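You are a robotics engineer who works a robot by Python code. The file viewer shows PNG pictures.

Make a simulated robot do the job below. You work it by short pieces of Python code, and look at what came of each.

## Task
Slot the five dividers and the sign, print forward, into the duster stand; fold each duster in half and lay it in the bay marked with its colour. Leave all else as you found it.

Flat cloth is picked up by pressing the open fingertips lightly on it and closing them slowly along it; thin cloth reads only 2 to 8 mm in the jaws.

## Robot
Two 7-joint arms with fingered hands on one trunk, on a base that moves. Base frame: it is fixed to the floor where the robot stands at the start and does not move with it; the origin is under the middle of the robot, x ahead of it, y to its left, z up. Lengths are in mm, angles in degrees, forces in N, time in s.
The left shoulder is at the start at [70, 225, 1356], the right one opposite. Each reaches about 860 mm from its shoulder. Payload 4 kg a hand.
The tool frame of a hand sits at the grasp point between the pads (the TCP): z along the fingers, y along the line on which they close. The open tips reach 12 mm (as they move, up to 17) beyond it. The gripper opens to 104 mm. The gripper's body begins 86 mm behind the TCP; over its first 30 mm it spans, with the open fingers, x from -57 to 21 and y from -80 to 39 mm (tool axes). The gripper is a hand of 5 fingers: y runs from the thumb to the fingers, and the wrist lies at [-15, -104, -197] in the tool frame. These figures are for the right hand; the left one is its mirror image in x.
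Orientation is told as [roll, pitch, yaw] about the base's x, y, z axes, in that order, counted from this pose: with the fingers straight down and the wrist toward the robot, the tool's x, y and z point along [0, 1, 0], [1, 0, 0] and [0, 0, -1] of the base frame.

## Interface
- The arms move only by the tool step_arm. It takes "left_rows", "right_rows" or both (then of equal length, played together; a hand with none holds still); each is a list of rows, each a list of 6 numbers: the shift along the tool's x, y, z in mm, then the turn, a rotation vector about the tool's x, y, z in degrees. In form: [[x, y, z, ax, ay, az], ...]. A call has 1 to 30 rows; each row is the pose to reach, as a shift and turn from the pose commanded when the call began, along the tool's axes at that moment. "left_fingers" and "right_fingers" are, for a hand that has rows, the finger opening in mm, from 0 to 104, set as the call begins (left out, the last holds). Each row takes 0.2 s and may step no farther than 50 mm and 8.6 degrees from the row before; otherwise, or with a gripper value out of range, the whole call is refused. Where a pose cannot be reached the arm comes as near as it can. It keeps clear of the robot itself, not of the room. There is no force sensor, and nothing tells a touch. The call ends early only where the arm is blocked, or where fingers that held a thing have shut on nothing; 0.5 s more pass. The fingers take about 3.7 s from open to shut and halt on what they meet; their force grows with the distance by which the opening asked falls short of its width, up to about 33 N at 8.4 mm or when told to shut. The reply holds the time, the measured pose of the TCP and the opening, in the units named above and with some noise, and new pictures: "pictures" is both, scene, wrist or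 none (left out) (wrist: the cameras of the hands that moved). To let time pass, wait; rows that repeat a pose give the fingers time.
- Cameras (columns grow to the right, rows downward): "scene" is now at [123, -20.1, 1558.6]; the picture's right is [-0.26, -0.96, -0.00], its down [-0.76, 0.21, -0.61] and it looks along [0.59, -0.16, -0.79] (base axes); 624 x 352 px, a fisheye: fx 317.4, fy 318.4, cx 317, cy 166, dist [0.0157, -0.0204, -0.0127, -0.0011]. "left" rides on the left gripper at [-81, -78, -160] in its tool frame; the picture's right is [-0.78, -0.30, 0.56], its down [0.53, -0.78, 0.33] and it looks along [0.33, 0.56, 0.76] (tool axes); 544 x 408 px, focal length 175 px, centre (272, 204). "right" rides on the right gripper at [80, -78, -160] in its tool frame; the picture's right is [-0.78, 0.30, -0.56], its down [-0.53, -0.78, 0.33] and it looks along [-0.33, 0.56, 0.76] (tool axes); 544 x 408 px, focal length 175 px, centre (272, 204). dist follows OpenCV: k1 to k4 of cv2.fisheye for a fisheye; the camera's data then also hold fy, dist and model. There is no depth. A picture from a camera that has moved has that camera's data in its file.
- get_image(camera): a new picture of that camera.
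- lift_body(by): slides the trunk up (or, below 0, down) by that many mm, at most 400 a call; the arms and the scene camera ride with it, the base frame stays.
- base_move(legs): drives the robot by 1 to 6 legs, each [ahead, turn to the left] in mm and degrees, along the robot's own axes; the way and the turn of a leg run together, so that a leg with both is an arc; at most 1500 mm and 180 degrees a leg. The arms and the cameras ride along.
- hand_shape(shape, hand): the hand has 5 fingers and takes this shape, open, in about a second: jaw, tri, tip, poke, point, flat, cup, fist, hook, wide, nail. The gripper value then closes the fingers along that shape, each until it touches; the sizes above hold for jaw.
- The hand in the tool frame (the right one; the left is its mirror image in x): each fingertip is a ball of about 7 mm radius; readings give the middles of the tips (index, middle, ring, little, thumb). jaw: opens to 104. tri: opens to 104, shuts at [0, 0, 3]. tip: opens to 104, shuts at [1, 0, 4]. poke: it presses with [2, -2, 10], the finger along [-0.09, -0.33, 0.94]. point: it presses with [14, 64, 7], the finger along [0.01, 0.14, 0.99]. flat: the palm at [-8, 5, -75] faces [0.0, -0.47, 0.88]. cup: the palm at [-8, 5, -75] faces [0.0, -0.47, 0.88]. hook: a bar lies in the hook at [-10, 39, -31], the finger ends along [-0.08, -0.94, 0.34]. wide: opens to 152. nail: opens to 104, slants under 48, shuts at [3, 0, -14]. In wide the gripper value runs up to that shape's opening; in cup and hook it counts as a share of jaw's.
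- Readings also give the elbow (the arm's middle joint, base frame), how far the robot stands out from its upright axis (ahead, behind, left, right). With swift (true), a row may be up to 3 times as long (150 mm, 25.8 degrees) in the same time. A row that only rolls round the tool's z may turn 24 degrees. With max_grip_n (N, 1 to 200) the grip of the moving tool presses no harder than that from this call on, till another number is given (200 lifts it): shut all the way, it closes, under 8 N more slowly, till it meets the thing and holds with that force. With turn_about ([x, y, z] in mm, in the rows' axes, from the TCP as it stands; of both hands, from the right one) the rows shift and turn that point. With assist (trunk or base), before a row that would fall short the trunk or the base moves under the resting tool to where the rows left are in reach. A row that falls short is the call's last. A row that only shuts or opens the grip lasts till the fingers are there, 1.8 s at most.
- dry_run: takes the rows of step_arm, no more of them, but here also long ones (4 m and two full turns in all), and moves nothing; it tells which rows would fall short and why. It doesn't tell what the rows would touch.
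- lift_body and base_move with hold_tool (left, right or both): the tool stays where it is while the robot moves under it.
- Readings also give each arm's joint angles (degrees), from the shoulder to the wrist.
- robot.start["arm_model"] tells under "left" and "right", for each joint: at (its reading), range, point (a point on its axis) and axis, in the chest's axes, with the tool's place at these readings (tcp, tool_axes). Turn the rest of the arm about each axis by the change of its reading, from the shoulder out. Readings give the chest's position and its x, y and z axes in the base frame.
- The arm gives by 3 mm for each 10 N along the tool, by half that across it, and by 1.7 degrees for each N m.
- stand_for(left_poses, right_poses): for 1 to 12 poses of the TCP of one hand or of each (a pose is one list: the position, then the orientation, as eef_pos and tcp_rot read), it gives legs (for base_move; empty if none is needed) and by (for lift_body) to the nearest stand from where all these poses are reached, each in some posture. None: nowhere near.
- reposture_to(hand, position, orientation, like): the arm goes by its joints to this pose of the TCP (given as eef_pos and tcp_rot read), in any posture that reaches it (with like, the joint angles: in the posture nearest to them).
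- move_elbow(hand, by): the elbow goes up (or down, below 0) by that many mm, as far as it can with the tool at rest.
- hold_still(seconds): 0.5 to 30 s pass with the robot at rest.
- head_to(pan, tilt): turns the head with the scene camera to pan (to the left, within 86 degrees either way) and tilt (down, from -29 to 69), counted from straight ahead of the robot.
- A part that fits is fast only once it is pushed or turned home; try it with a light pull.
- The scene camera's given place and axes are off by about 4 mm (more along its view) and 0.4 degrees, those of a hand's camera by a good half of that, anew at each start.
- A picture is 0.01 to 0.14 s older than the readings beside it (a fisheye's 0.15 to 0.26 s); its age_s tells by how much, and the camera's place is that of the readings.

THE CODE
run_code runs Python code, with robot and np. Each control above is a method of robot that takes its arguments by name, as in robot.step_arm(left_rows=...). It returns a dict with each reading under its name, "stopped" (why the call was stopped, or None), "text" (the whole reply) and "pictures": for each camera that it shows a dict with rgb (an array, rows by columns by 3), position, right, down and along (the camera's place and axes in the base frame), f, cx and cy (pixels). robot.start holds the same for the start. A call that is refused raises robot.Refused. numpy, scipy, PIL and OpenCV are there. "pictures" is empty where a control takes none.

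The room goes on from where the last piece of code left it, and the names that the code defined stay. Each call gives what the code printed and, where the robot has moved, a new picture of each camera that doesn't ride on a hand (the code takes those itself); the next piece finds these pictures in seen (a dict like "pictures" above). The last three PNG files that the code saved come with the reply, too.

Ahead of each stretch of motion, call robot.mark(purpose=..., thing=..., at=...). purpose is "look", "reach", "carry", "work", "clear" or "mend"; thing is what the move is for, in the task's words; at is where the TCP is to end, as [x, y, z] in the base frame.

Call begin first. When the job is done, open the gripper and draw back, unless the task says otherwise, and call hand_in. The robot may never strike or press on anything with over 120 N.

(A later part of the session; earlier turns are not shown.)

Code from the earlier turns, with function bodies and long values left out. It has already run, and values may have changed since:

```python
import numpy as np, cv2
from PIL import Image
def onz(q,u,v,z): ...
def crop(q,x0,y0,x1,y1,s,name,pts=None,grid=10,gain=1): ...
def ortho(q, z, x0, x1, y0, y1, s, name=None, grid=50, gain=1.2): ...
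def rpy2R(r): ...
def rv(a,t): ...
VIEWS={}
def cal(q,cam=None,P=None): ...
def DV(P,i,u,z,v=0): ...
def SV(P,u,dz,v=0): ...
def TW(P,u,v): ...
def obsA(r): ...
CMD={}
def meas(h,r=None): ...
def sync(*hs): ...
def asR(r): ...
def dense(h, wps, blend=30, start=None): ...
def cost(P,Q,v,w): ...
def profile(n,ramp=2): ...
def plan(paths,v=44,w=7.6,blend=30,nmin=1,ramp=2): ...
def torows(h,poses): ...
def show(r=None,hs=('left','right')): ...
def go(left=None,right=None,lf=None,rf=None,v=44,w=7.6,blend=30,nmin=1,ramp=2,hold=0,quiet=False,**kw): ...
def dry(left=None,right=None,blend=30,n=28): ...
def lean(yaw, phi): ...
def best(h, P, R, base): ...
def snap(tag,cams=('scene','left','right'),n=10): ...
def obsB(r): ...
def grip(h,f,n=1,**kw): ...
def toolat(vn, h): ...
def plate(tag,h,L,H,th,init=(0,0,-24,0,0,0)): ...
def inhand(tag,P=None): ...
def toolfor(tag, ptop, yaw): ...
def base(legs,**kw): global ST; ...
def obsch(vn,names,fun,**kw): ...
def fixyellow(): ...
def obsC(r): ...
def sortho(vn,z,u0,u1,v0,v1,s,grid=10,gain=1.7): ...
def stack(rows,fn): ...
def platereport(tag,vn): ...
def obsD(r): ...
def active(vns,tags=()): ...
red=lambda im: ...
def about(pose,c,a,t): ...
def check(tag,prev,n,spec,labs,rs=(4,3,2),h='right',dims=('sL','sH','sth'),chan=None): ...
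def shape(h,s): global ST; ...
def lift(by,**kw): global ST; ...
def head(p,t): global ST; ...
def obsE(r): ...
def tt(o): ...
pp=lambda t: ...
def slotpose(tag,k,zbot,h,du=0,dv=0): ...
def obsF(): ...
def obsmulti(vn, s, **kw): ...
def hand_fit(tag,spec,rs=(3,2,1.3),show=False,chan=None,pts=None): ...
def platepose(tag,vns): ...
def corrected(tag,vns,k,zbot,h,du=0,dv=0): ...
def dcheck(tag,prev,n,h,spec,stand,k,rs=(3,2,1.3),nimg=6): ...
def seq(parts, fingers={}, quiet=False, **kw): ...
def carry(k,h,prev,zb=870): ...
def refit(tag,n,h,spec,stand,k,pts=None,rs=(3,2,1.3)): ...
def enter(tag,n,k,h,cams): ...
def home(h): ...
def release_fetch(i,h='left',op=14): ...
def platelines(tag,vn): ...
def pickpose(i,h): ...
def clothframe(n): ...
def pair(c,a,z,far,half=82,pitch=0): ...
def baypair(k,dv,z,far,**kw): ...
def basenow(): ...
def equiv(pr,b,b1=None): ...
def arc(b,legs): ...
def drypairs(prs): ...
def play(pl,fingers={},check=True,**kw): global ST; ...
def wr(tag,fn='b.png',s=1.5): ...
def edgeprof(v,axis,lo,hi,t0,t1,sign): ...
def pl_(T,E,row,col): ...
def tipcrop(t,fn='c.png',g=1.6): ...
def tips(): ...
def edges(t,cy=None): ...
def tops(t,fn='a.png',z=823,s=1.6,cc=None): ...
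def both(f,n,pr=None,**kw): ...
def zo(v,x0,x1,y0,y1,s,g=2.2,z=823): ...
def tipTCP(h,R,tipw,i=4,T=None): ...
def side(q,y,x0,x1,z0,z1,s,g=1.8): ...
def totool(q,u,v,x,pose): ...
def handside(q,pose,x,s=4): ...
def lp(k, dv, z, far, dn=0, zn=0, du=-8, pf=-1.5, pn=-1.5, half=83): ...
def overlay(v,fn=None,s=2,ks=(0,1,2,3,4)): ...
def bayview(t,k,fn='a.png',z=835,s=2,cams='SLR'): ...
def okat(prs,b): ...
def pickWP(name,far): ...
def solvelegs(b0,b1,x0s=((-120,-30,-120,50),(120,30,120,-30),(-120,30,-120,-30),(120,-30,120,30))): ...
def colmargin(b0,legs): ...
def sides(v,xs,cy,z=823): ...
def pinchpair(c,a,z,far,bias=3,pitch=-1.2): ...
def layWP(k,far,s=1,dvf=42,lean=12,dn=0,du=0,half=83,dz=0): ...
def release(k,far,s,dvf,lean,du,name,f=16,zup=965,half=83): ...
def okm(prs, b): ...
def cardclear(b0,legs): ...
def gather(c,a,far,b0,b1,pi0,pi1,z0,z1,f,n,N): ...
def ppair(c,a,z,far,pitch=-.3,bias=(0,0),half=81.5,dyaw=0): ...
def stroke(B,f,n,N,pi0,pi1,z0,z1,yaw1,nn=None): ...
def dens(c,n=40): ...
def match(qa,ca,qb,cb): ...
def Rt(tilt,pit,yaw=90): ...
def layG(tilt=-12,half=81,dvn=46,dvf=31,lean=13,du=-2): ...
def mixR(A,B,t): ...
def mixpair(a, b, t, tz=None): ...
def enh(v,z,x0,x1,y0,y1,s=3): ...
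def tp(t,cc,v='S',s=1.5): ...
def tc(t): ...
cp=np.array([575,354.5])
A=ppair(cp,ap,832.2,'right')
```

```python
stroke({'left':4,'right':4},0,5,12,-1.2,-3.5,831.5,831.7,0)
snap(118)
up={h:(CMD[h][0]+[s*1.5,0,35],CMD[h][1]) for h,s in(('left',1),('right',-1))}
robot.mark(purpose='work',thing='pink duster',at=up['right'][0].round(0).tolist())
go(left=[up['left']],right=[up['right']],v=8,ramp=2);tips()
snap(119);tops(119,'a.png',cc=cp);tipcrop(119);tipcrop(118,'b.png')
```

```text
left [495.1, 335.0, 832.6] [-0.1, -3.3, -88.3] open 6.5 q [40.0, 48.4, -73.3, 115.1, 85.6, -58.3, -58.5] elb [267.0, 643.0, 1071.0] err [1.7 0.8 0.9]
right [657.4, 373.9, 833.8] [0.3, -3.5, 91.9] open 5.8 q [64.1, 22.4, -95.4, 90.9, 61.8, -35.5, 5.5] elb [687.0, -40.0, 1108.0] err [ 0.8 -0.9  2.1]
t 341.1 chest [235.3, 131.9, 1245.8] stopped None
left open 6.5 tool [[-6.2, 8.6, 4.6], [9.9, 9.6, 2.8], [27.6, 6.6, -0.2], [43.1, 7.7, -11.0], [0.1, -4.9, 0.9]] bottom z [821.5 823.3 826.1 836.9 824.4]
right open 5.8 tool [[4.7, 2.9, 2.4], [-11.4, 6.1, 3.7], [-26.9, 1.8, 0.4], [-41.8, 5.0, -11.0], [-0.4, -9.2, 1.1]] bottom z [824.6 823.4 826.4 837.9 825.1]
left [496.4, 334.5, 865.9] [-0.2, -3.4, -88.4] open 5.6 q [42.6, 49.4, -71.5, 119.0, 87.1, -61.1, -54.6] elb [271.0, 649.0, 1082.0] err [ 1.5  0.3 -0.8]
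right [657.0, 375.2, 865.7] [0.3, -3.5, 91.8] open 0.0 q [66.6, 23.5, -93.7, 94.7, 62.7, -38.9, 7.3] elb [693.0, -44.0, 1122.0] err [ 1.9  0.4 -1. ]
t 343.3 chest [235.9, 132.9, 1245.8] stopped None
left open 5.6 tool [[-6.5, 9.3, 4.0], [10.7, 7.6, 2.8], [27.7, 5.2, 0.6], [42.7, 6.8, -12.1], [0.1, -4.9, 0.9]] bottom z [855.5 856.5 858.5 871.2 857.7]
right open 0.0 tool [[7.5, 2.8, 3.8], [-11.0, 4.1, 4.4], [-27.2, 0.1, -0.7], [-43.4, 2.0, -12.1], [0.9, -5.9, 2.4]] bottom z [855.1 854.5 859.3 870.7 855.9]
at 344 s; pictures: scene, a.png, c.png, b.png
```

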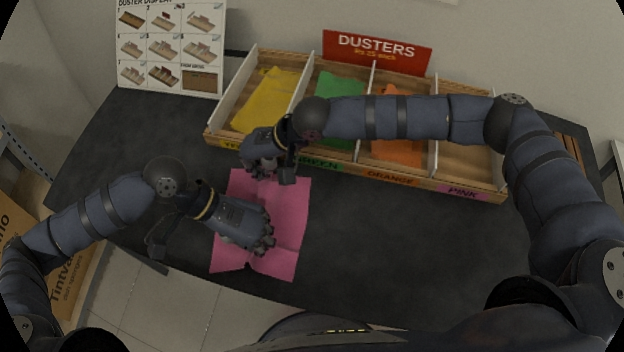

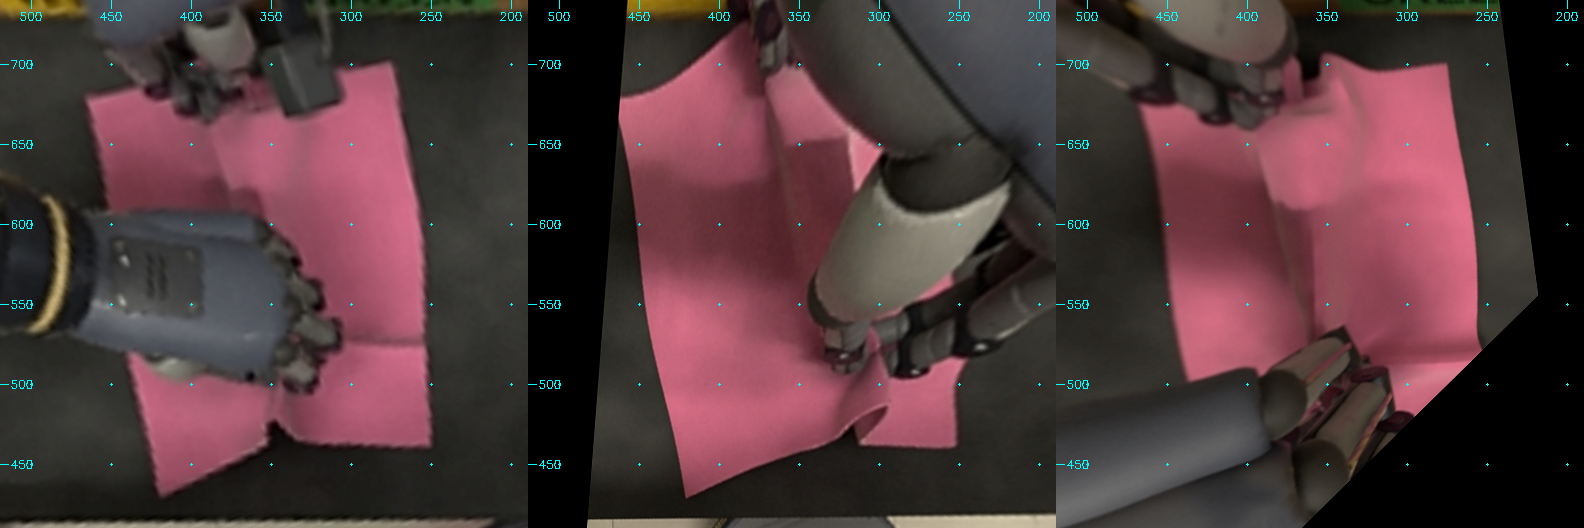

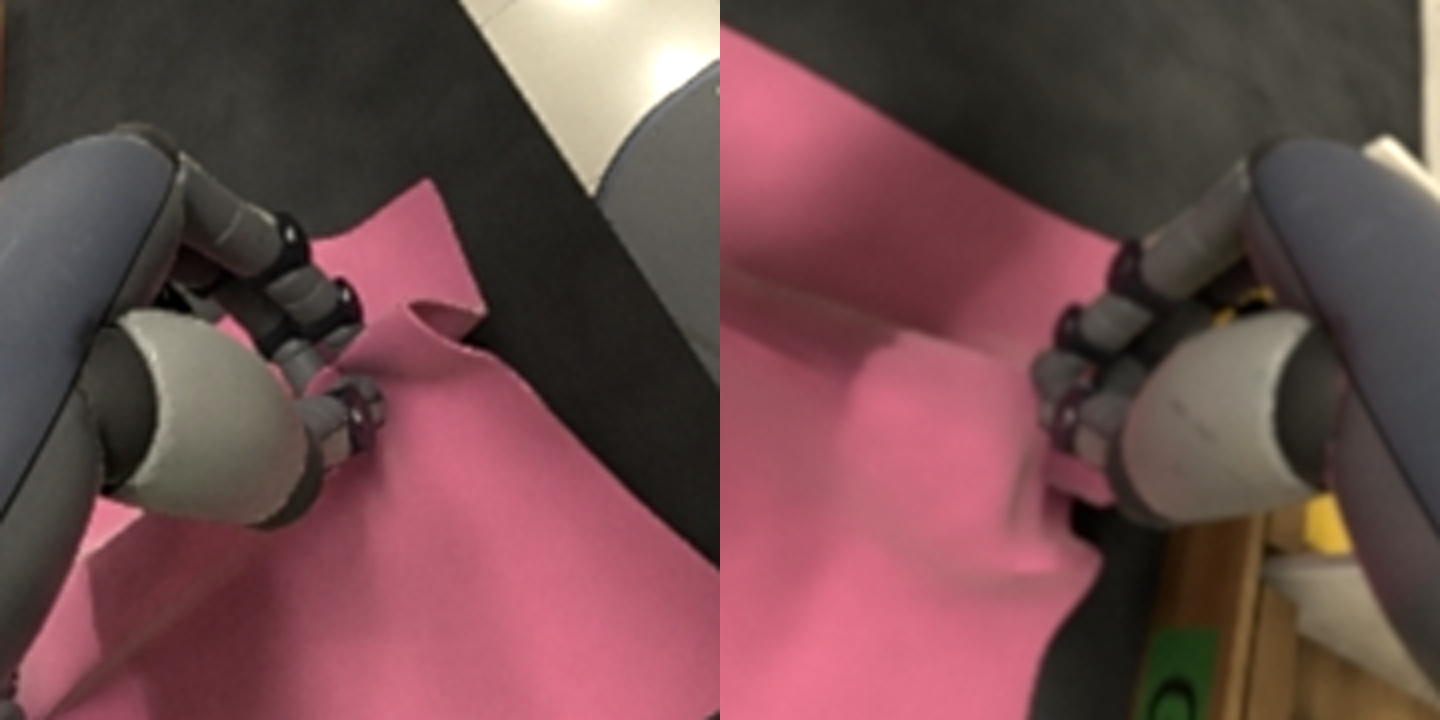

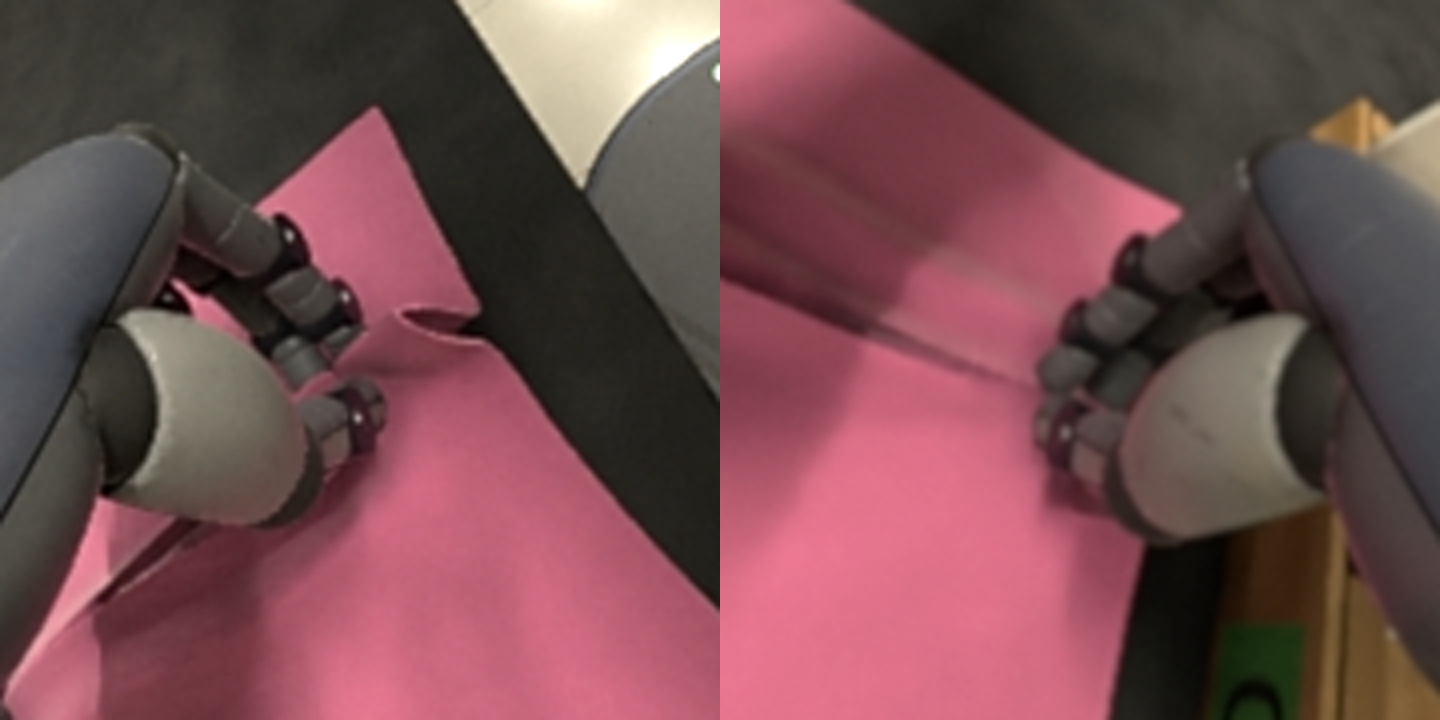

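```python
crop(VIEWS['R119'],160,170,320,330,7,'a.png',gain=1.6)
crop(VIEWS['S119'],205,145,325,230,11,'b.png',gain=1.6)
crop(VIEWS['L119'],130,240,290,400,7,'c.png',gain=1.8)
```

```text
at 344 s; pictures: a.png, b.png, c.png
```

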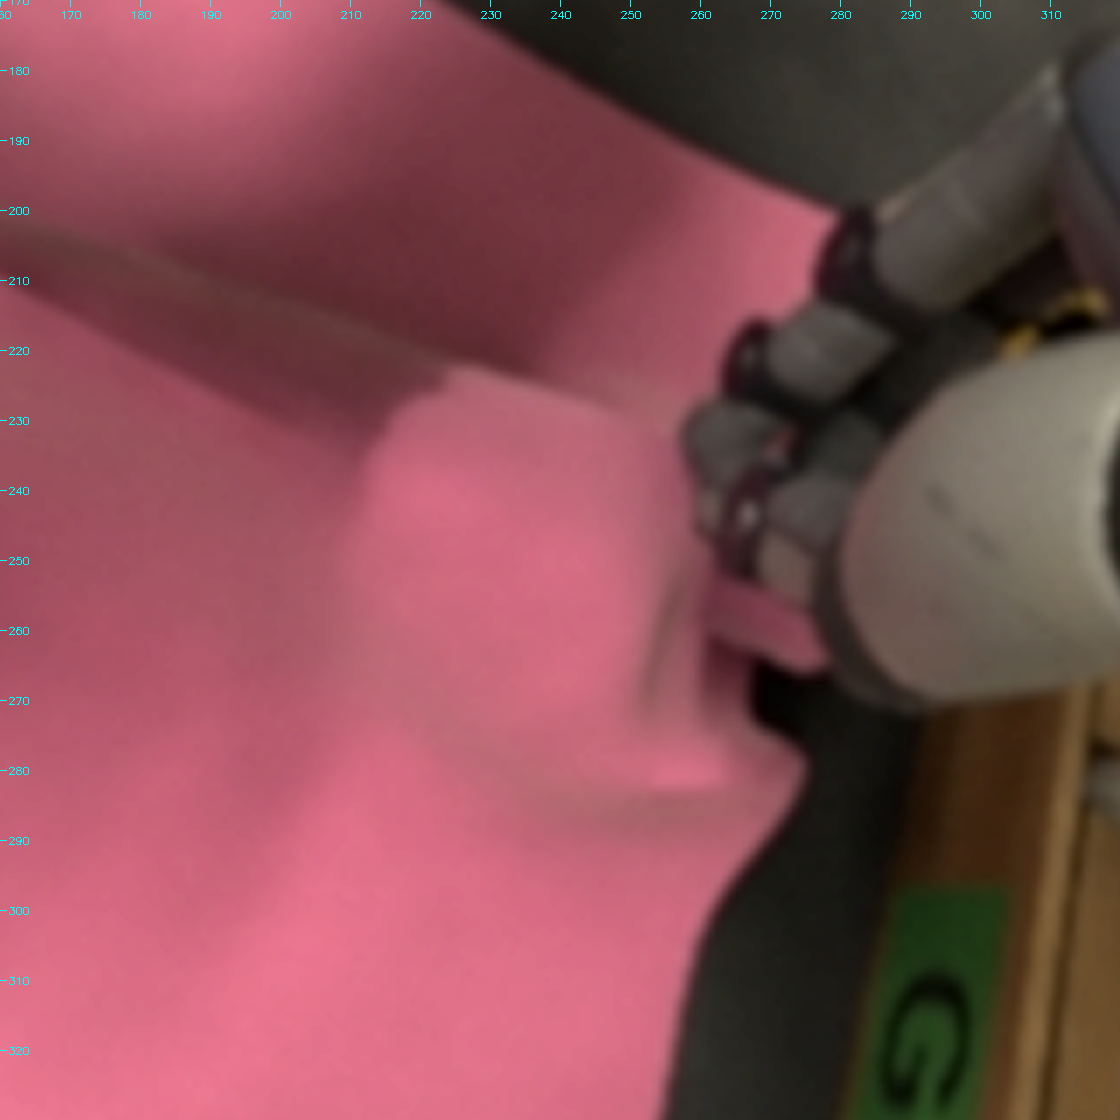

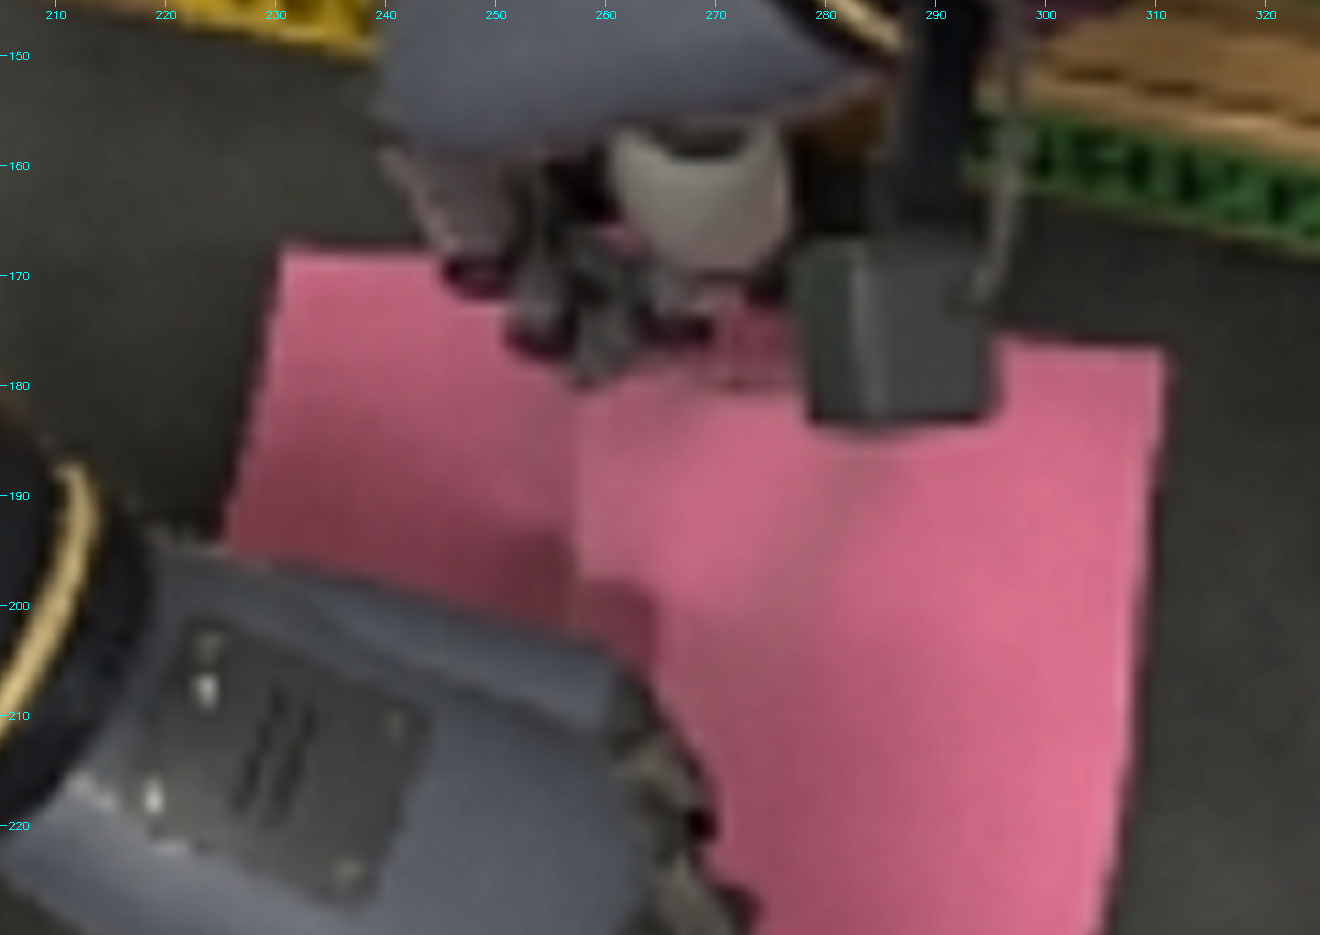

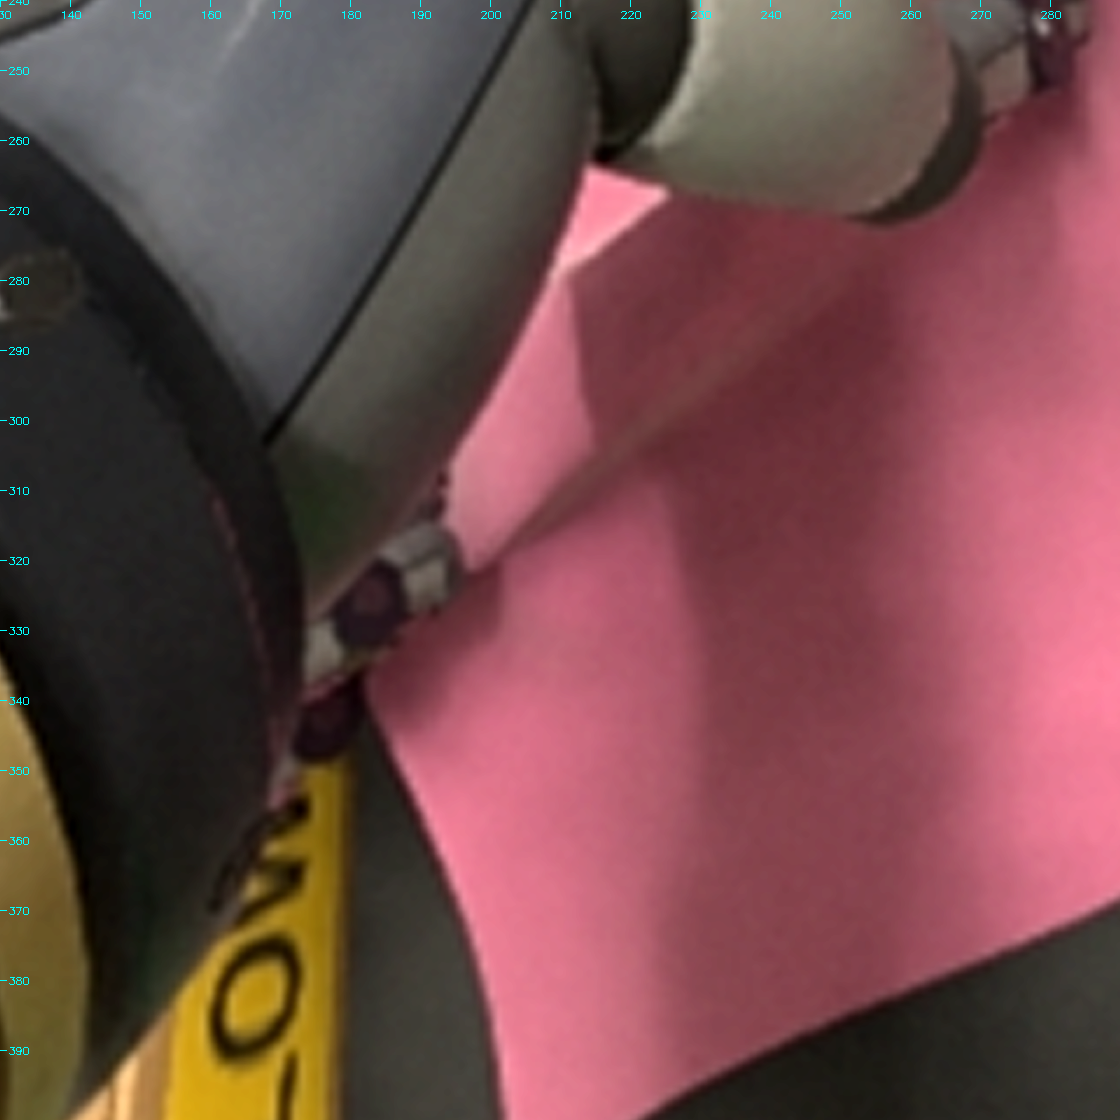

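```python
P,R=CMD['right']
Rn=rpy2R((0,0,95))@rv([1,0,0],-1)
Pn=np.array([655,364,871.])
robot.mark(purpose='mend',thing='pink duster',at=[655,362,836])
rows=[(P+(Pn-P)*t,mixR(R,Rn,t)) for t in (0,0,.15,.3,.5,.7,.85,1,1,1)]
play({'right':rows},{'right':60},max_grip_n=12);show();tips()
snap(120);tops(120,'a.png',cc=cp)
crop(VIEWS['R120'],160,150,330,330,6,'b.png',gain=1.6)
crop(VIEWS['L120'],130,240,290,400,7,'c.png',gain=1.8)
```

```text
left [496.4, 334.6, 865.7] [-0.2, -3.3, -88.4] open 5.5 q [42.6, 49.5, -71.5, 119.0, 87.1, -61.0, -54.6] elb [271.0, 649.0, 1082.0] err [ 1.5  0.4 -1. ]
right [657.1, 364.1, 869.9] [0.3, -1.0, 94.8] open 59.2 q [68.6, 23.9, -94.5, 94.9, 68.0, -41.1, 2.1] elb [697.0, -45.0, 1132.0] err [ 2.1  0.1 -1.1]
t 346.5 chest [235.9, 132.9, 1245.8] stopped None
left open 5.5 tool [[-6.5, 9.3, 4.0], [10.7, 7.6, 2.8], [27.7, 5.2, 0.6], [42.7, 6.8, -12.1], [0.1, -4.9, 0.9]] bottom z [855.3 856.3 858.3 871.  857.5]
right open 59.2 tool [[5.8, 36.1, 4.1], [-11.7, 36.9, 4.1], [-26.7, 37.4, -0.5], [-42.7, 39.2, -12.4], [-0.4, -37.9, 3.2]] bottom z [859.5 859.4 863.9 875.8 859. ]
at 347 s; pictures: scene, a.png, b.png, c.png
```

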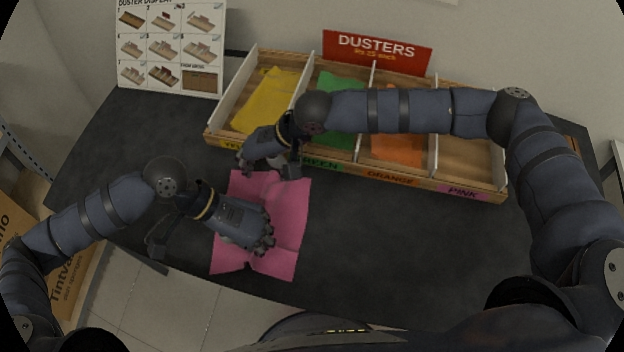

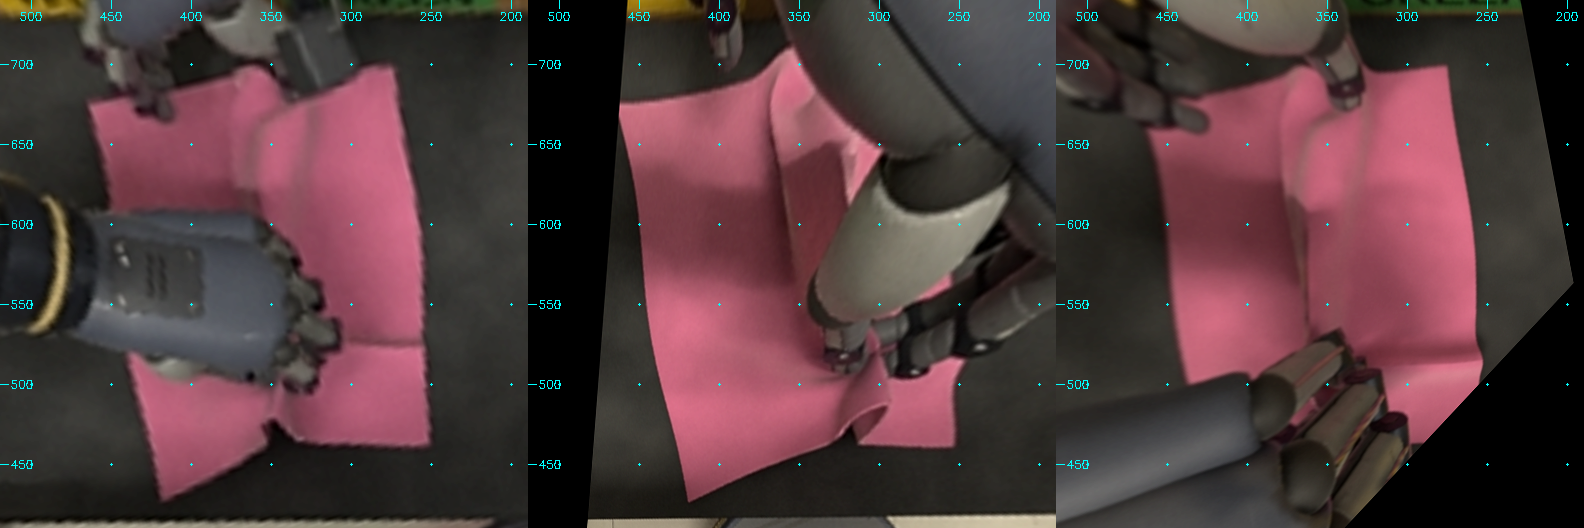

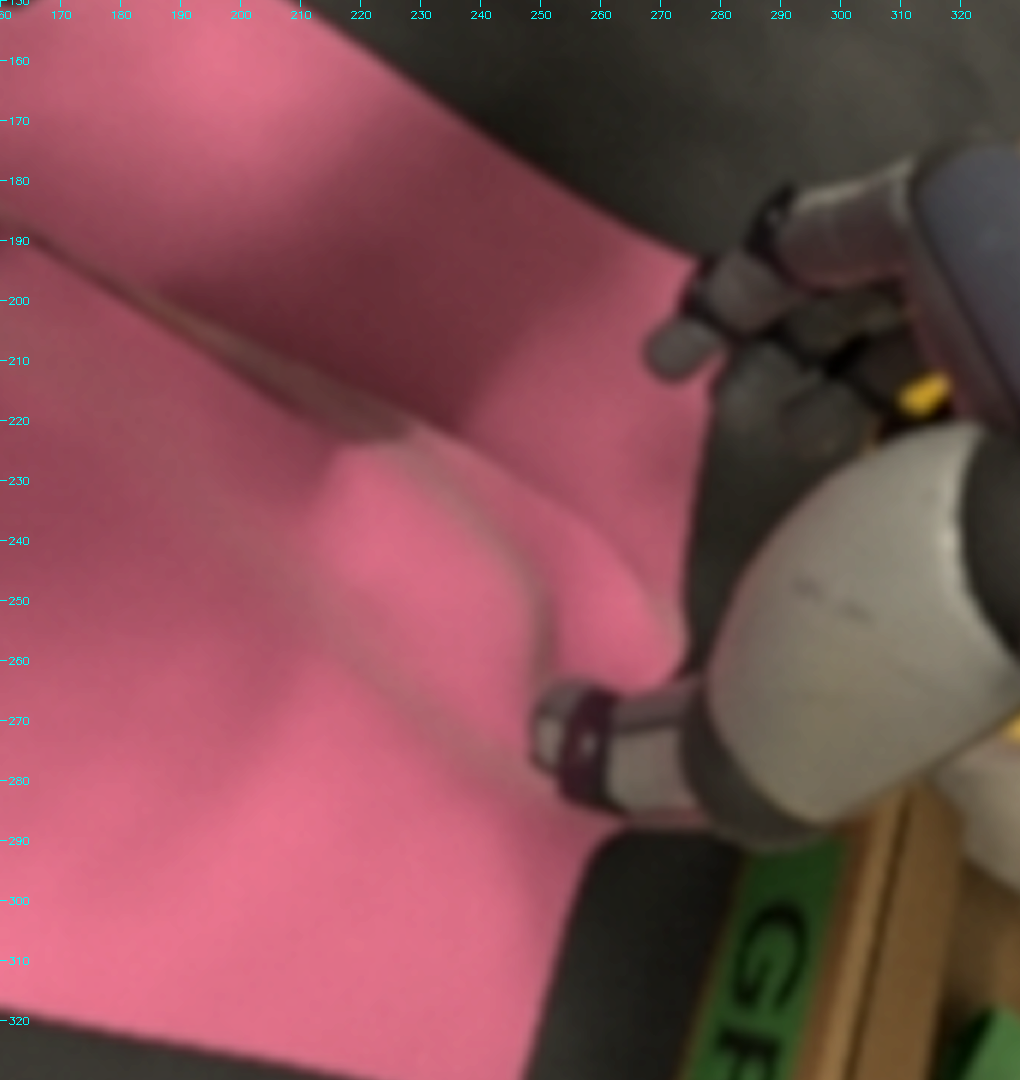

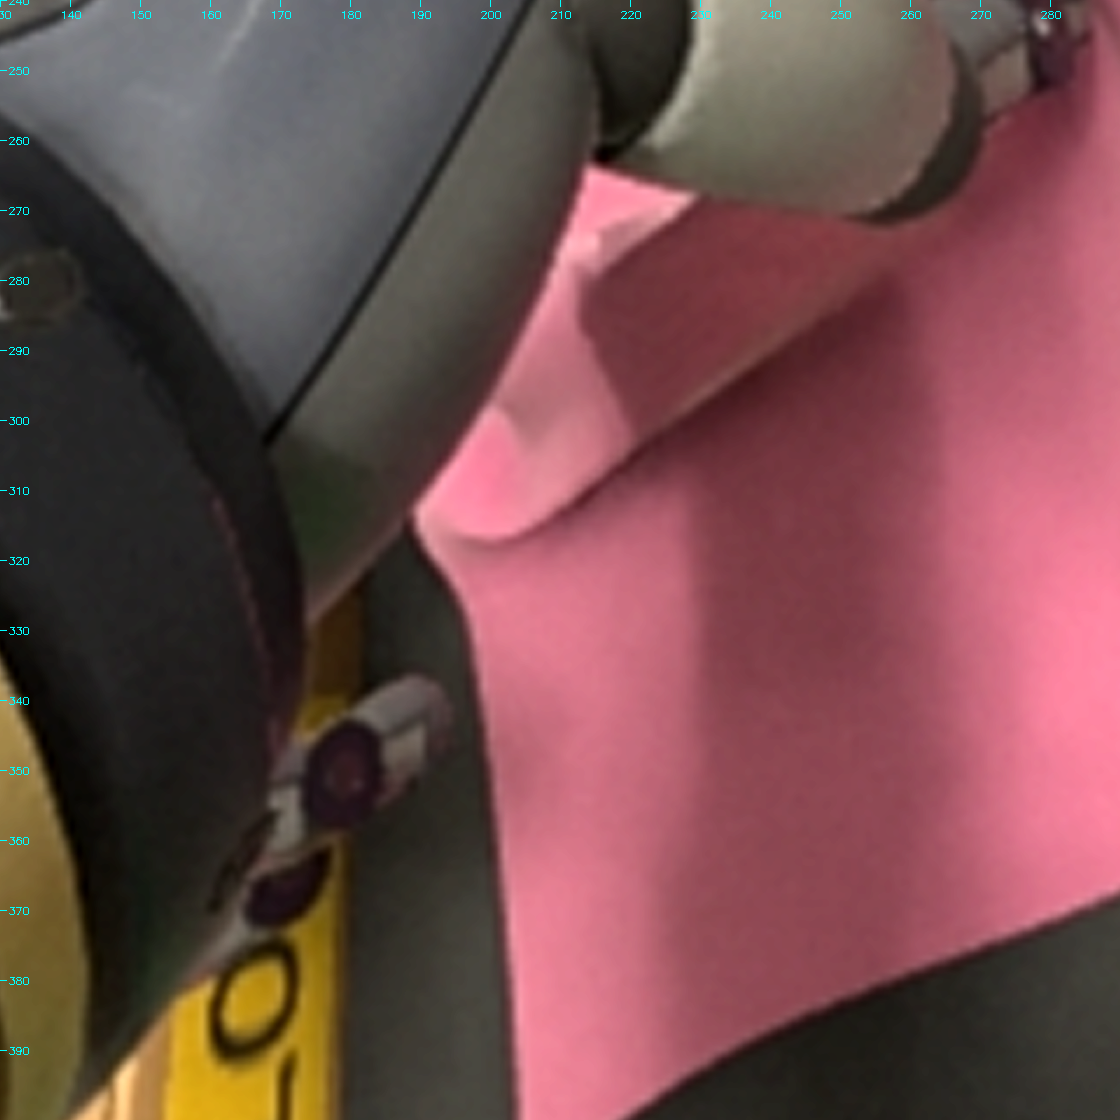

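```python
S=cal(VIEWS['S120']);L=cal(VIEWS['L120']);Rr=cal(VIEWS['R120'])
Rsh=[(228.5,221),(223,223.5),(218,224),(214,232),(212,245),(212,260),(208,270),(198,282)]
for o in match(L,[(220.5,303),(217,295),(213,287),(212,280)],Rr,Rsh):print(o)
print('left ridge side')
for o in match(L,[(250,283),(235,293),(220,304),(208,314),(200,317.5),(193,316),(189.5,313)],Rr,[(166,189),(190,201),(215,214),(230,221),(245,229),(258,237),(266,245),(273,256),(274,259)]):print(o)
print('hem')
for o in match(L,[(201,370),(198,335),(196,325),(192,318),(189.5,313)],Rr,[(279,205),(277,225),(274.5,242),(274,250),(274.5,258),(272,262)]):print(o)
print([onz(Rr,*u,823).round(0) for u in[(262,288),(257,297),(245,282),(230,270),(212,250),(276,193),(250,178)]])
print([ (x,edgeprof('R120',1,440,480,x-4,x+4,1)[1].mean().round(1),edgeprof('R120',1,245,290,x-4,x+4,1)[1].mean().round(1)) for x in(600,620,640,655)])
crop(VIEWS['S120'],205,150,325,230,11,'b.png',gain=1.6)
Image.fromarray(np.hstack([ortho(Rr,840,560,720,290,420,5,gain=1.6,grid=10),ortho(S,840,560,720,290,420,5,gain=1.6,grid=10)])).save('a.png')
```

```text
((220.5, 303), [228.5, 221.0], [614.9, 366.3, 842.1], np.float64(2.6))
((217, 295), [225.2, 222.5], [611.0, 358.1, 850.9], np.float64(0.1))
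((213, 287), [220.9, 223.7], [606.5, 350.0, 860.5], np.float64(0.2))
((212, 280), [215.9, 228.2], [604.5, 342.2, 863.3], np.float64(0.2))
left ridge side
((250, 283), [184.6, 198.3], [562.6, 359.3, 840.8], np.float64(0.1))
((235, 293), [207.5, 210.1], [588.5, 362.7, 841.4], np.float64(0.3))
((220, 304), [230.8, 221.4], [617.1, 367.3, 841.5], np.float64(0.3))
((208, 314), [249.9, 232.0], [645.0, 371.7, 838.5], np.float64(0.3))
((200, 317.5), [260.6, 239.6], [662.4, 371.6, 838.3], np.float64(0.2))
((193, 316), [266.9, 246.4], [672.3, 366.9, 842.4], np.float64(0.1))
((189.5, 313), [267.8, 247.8], [671.0, 363.0, 848.8], np.float64(0.1))
hem
((201, 370), [278.0, 215.0], [676.4, 428.0, 826.5], np.float64(0.2))
((198, 335), [274.4, 243.6], [692.6, 388.2, 819.4], np.float64(0.1))
((196, 325), [274.4, 255.6], [701.0, 373.9, 816.9], np.float64(0.0))
((192, 318), [273.8, 259.1], [696.5, 364.6, 827.2], np.float64(0.1))
((189.5, 313), [272.8, 260.8], [691.6, 358.6, 835.0], np.float64(0.1))
[array([698., 326., 823.]), array([696., 315., 823.]), array([673., 322., 823.]), array([650., 325., 823.]), array([620., 334., 823.]), array([659., 463., 823.]), array([610., 453., 823.])]
[(600, np.float32(450.4), np.float32(259.5)), (620, np.float32(453.1), np.float32(262.6)), (640, np.float32(456.6), np.float32(266.9)), (655, np.float32(460.9), np.float32(269.5))]
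at 347 s; pictures: b.png, a.png
```

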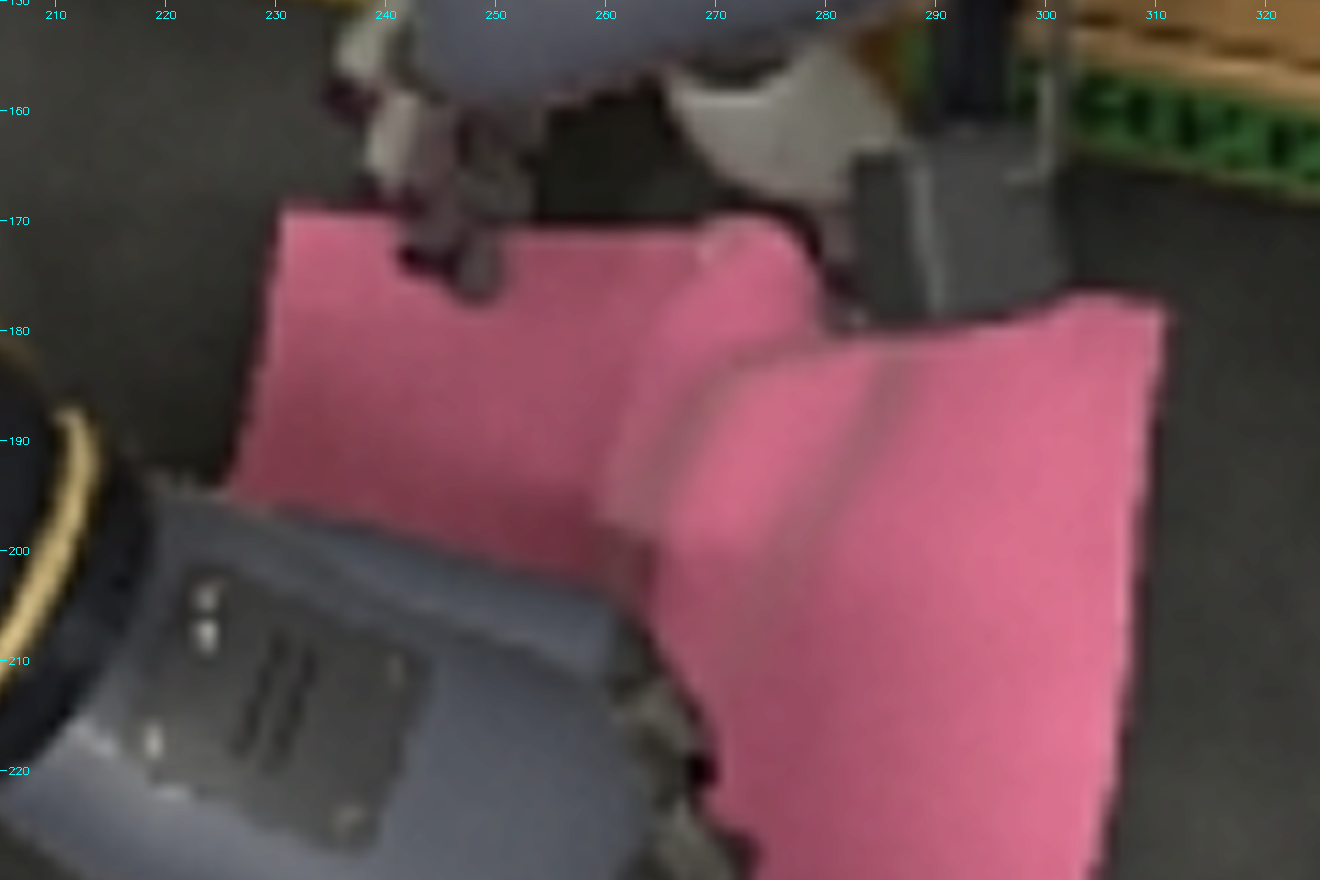

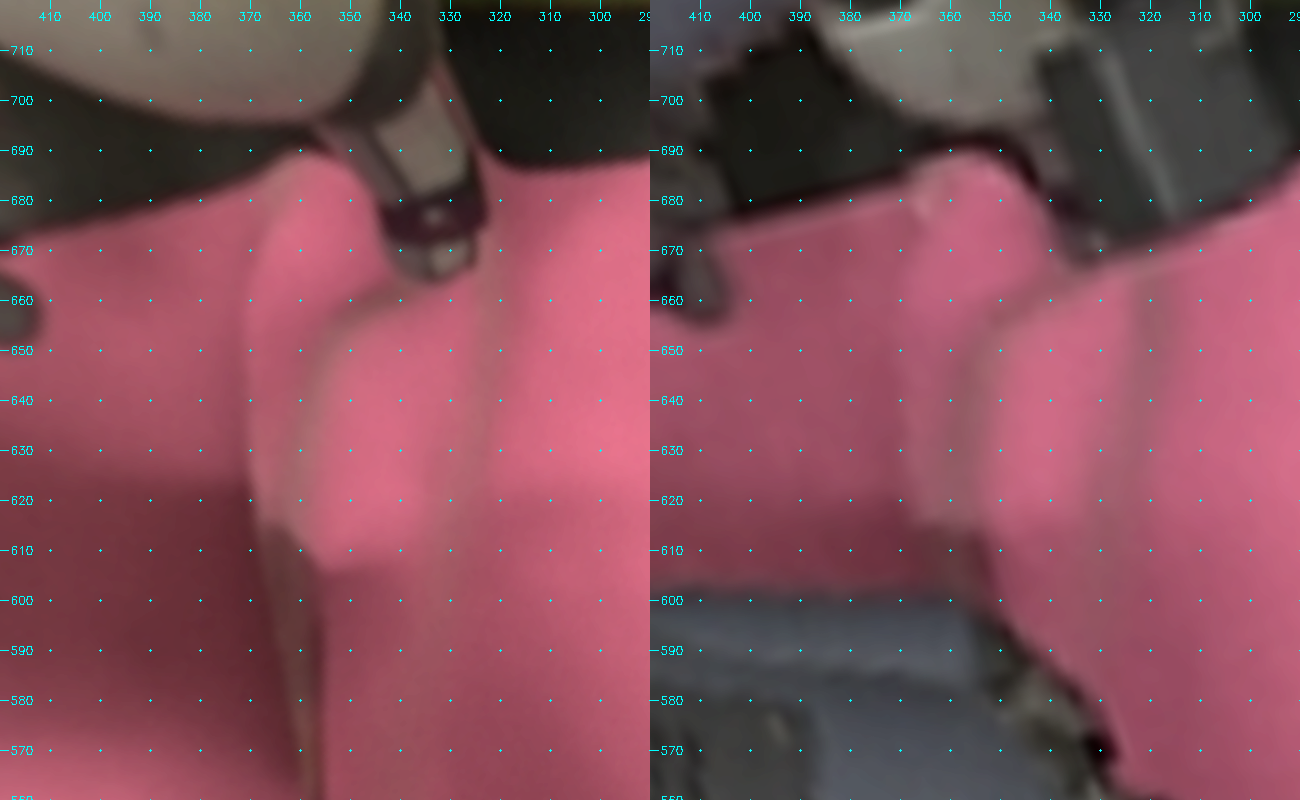

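```python
Rn=rpy2R((0,0,97))@rv([1,0,0],-.3)
P1=np.array([650,363.5,874.]);P2=np.array([650,364,833.2])
seq([({'right':[(P1,Rn)]},dict(v=4,nmin=5,ramp=1)),({'right':[(P2,Rn)]},dict(v=8,ramp=2))],fingers={'right':32});tips()
snap(121);tops(121,'a.png',cc=cp)
crop(VIEWS['R121'],160,150,330,330,6,'b.png',gain=1.6)
crop(VIEWS['L121'],130,240,290,400,7,'c.png',gain=1.8)
```

```text
right [651.6, 364.6, 833.1] [0.2, -0.5, 97.0] open 32.0 q [66.1, 22.1, -96.9, 90.7, 68.6, -37.7, -2.4] elb [690.0, -37.0, 1116.0] err [ 1.6  0.6 -0.1]
t 349.4 chest [235.7, 132.8, 1245.6] stopped None
left open 5.5 tool [[-6.5, 9.3, 4.0], [10.7, 7.6, 2.8], [27.7, 5.2, 0.6], [42.7, 6.8, -12.1], [0.1, -4.9, 0.9]] bottom z [855.4 856.4 858.4 871.1 857.6]
right open 32.0 tool [[5.3, 23.1, 4.7], [-11.9, 23.2, 3.7], [-27.0, 23.9, -0.2], [-43.8, 24.4, -11.6], [-0.5, -23.5, 3.6]] bottom z [821.6 822.6 826.4 837.8 822.3]
at 349 s; pictures: scene, a.png, b.png, c.png
```

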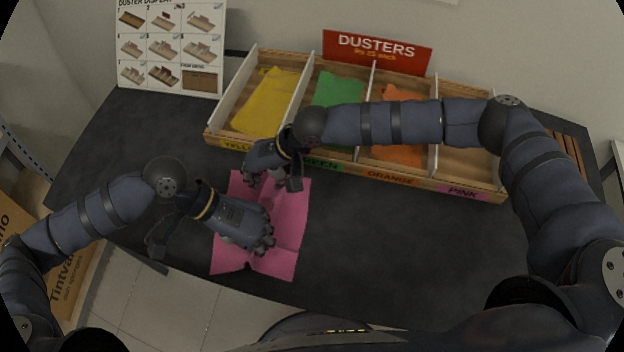

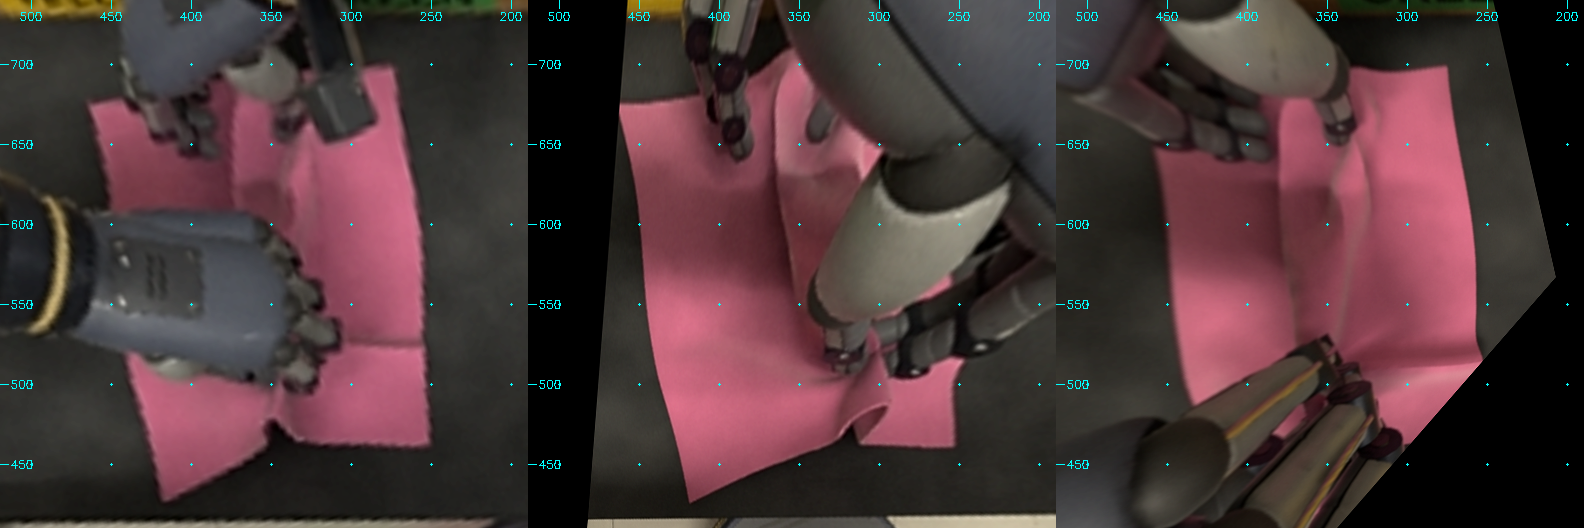

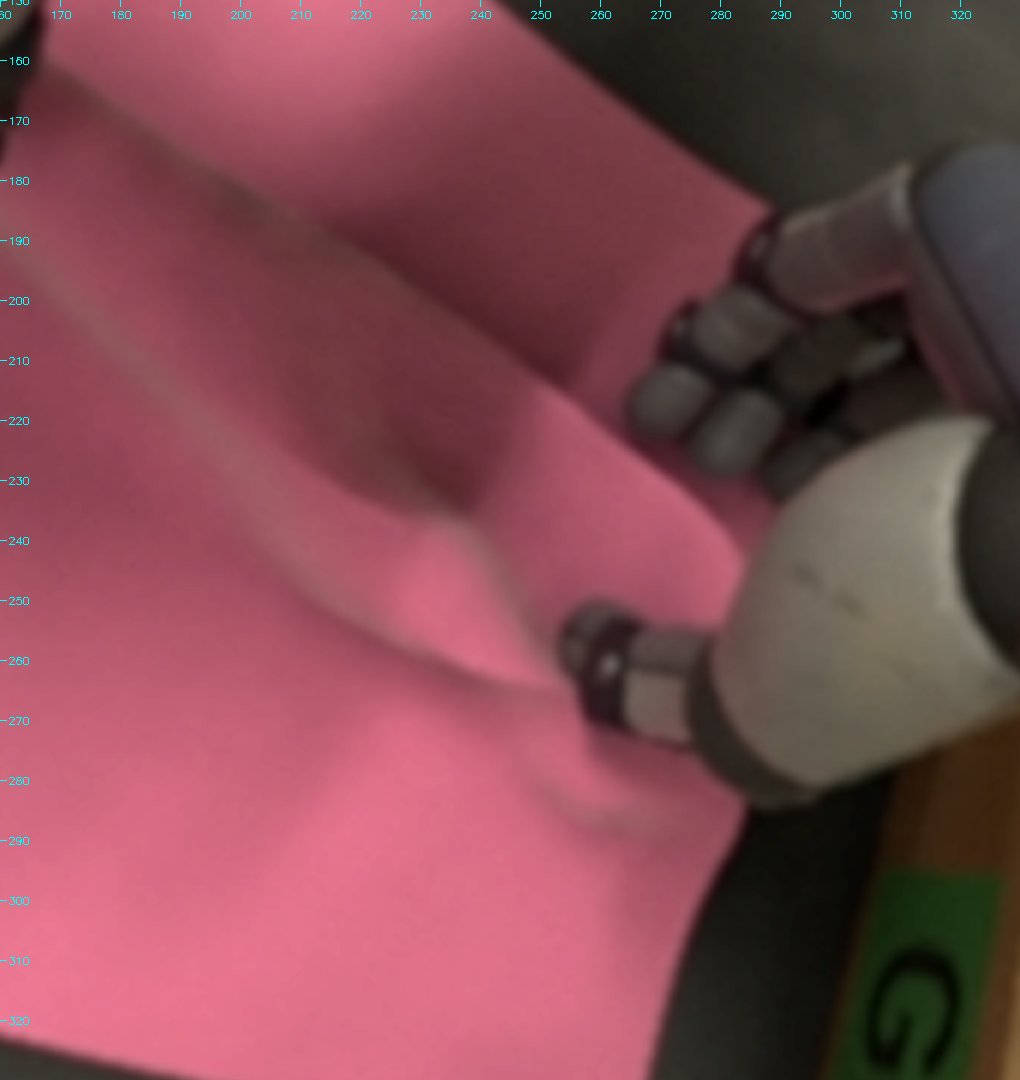

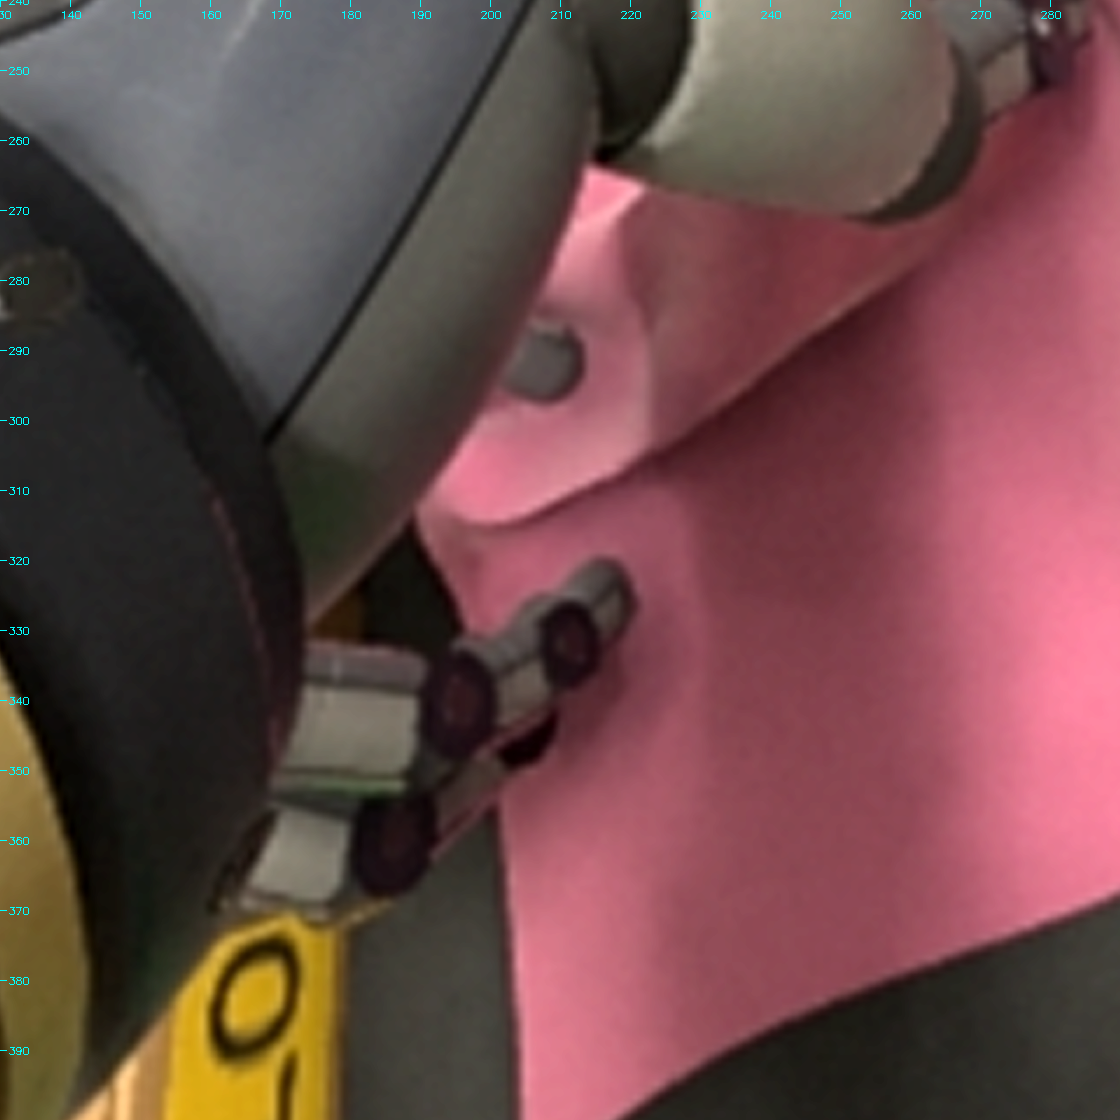

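```python
stroke({'right':-2},14,6,6,-.3,0,832.8,832.3,0)
snap(122)
crop(VIEWS['R122'],160,150,330,330,6,'b.png',gain=1.6)
crop(VIEWS['L122'],130,240,290,400,7,'c.png',gain=1.8);tops(122,'a.png',cc=cp)
```

```text
right [651.8, 363.5, 831.8] [0.2, -0.2, 97.0] open 17.2 q [66.0, 22.1, -96.9, 90.7, 68.4, -37.9, -2.2] elb [691.0, -37.0, 1116.0] err [ 1.6  1.5 -0.5]
t 351.0 chest [235.7, 133.0, 1245.6] stopped None
left open 5.5 tool [[-6.5, 9.3, 4.0], [10.7, 7.6, 2.8], [27.7, 5.2, 0.6], [42.7, 6.8, -12.1], [0.1, -4.9, 0.9]] bottom z [855.4 856.4 858.4 871.1 857.6]
right open 17.2 tool [[5.5, 13.6, 2.8], [-10.3, 13.0, 3.4], [-26.3, 9.6, -0.2], [-42.8, 13.3, -12.2], [1.0, -9.0, -0.5]] bottom z [822.1 821.4 824.9 836.9 825.3]
at 351 s; pictures: scene, b.png, c.png, a.png
```

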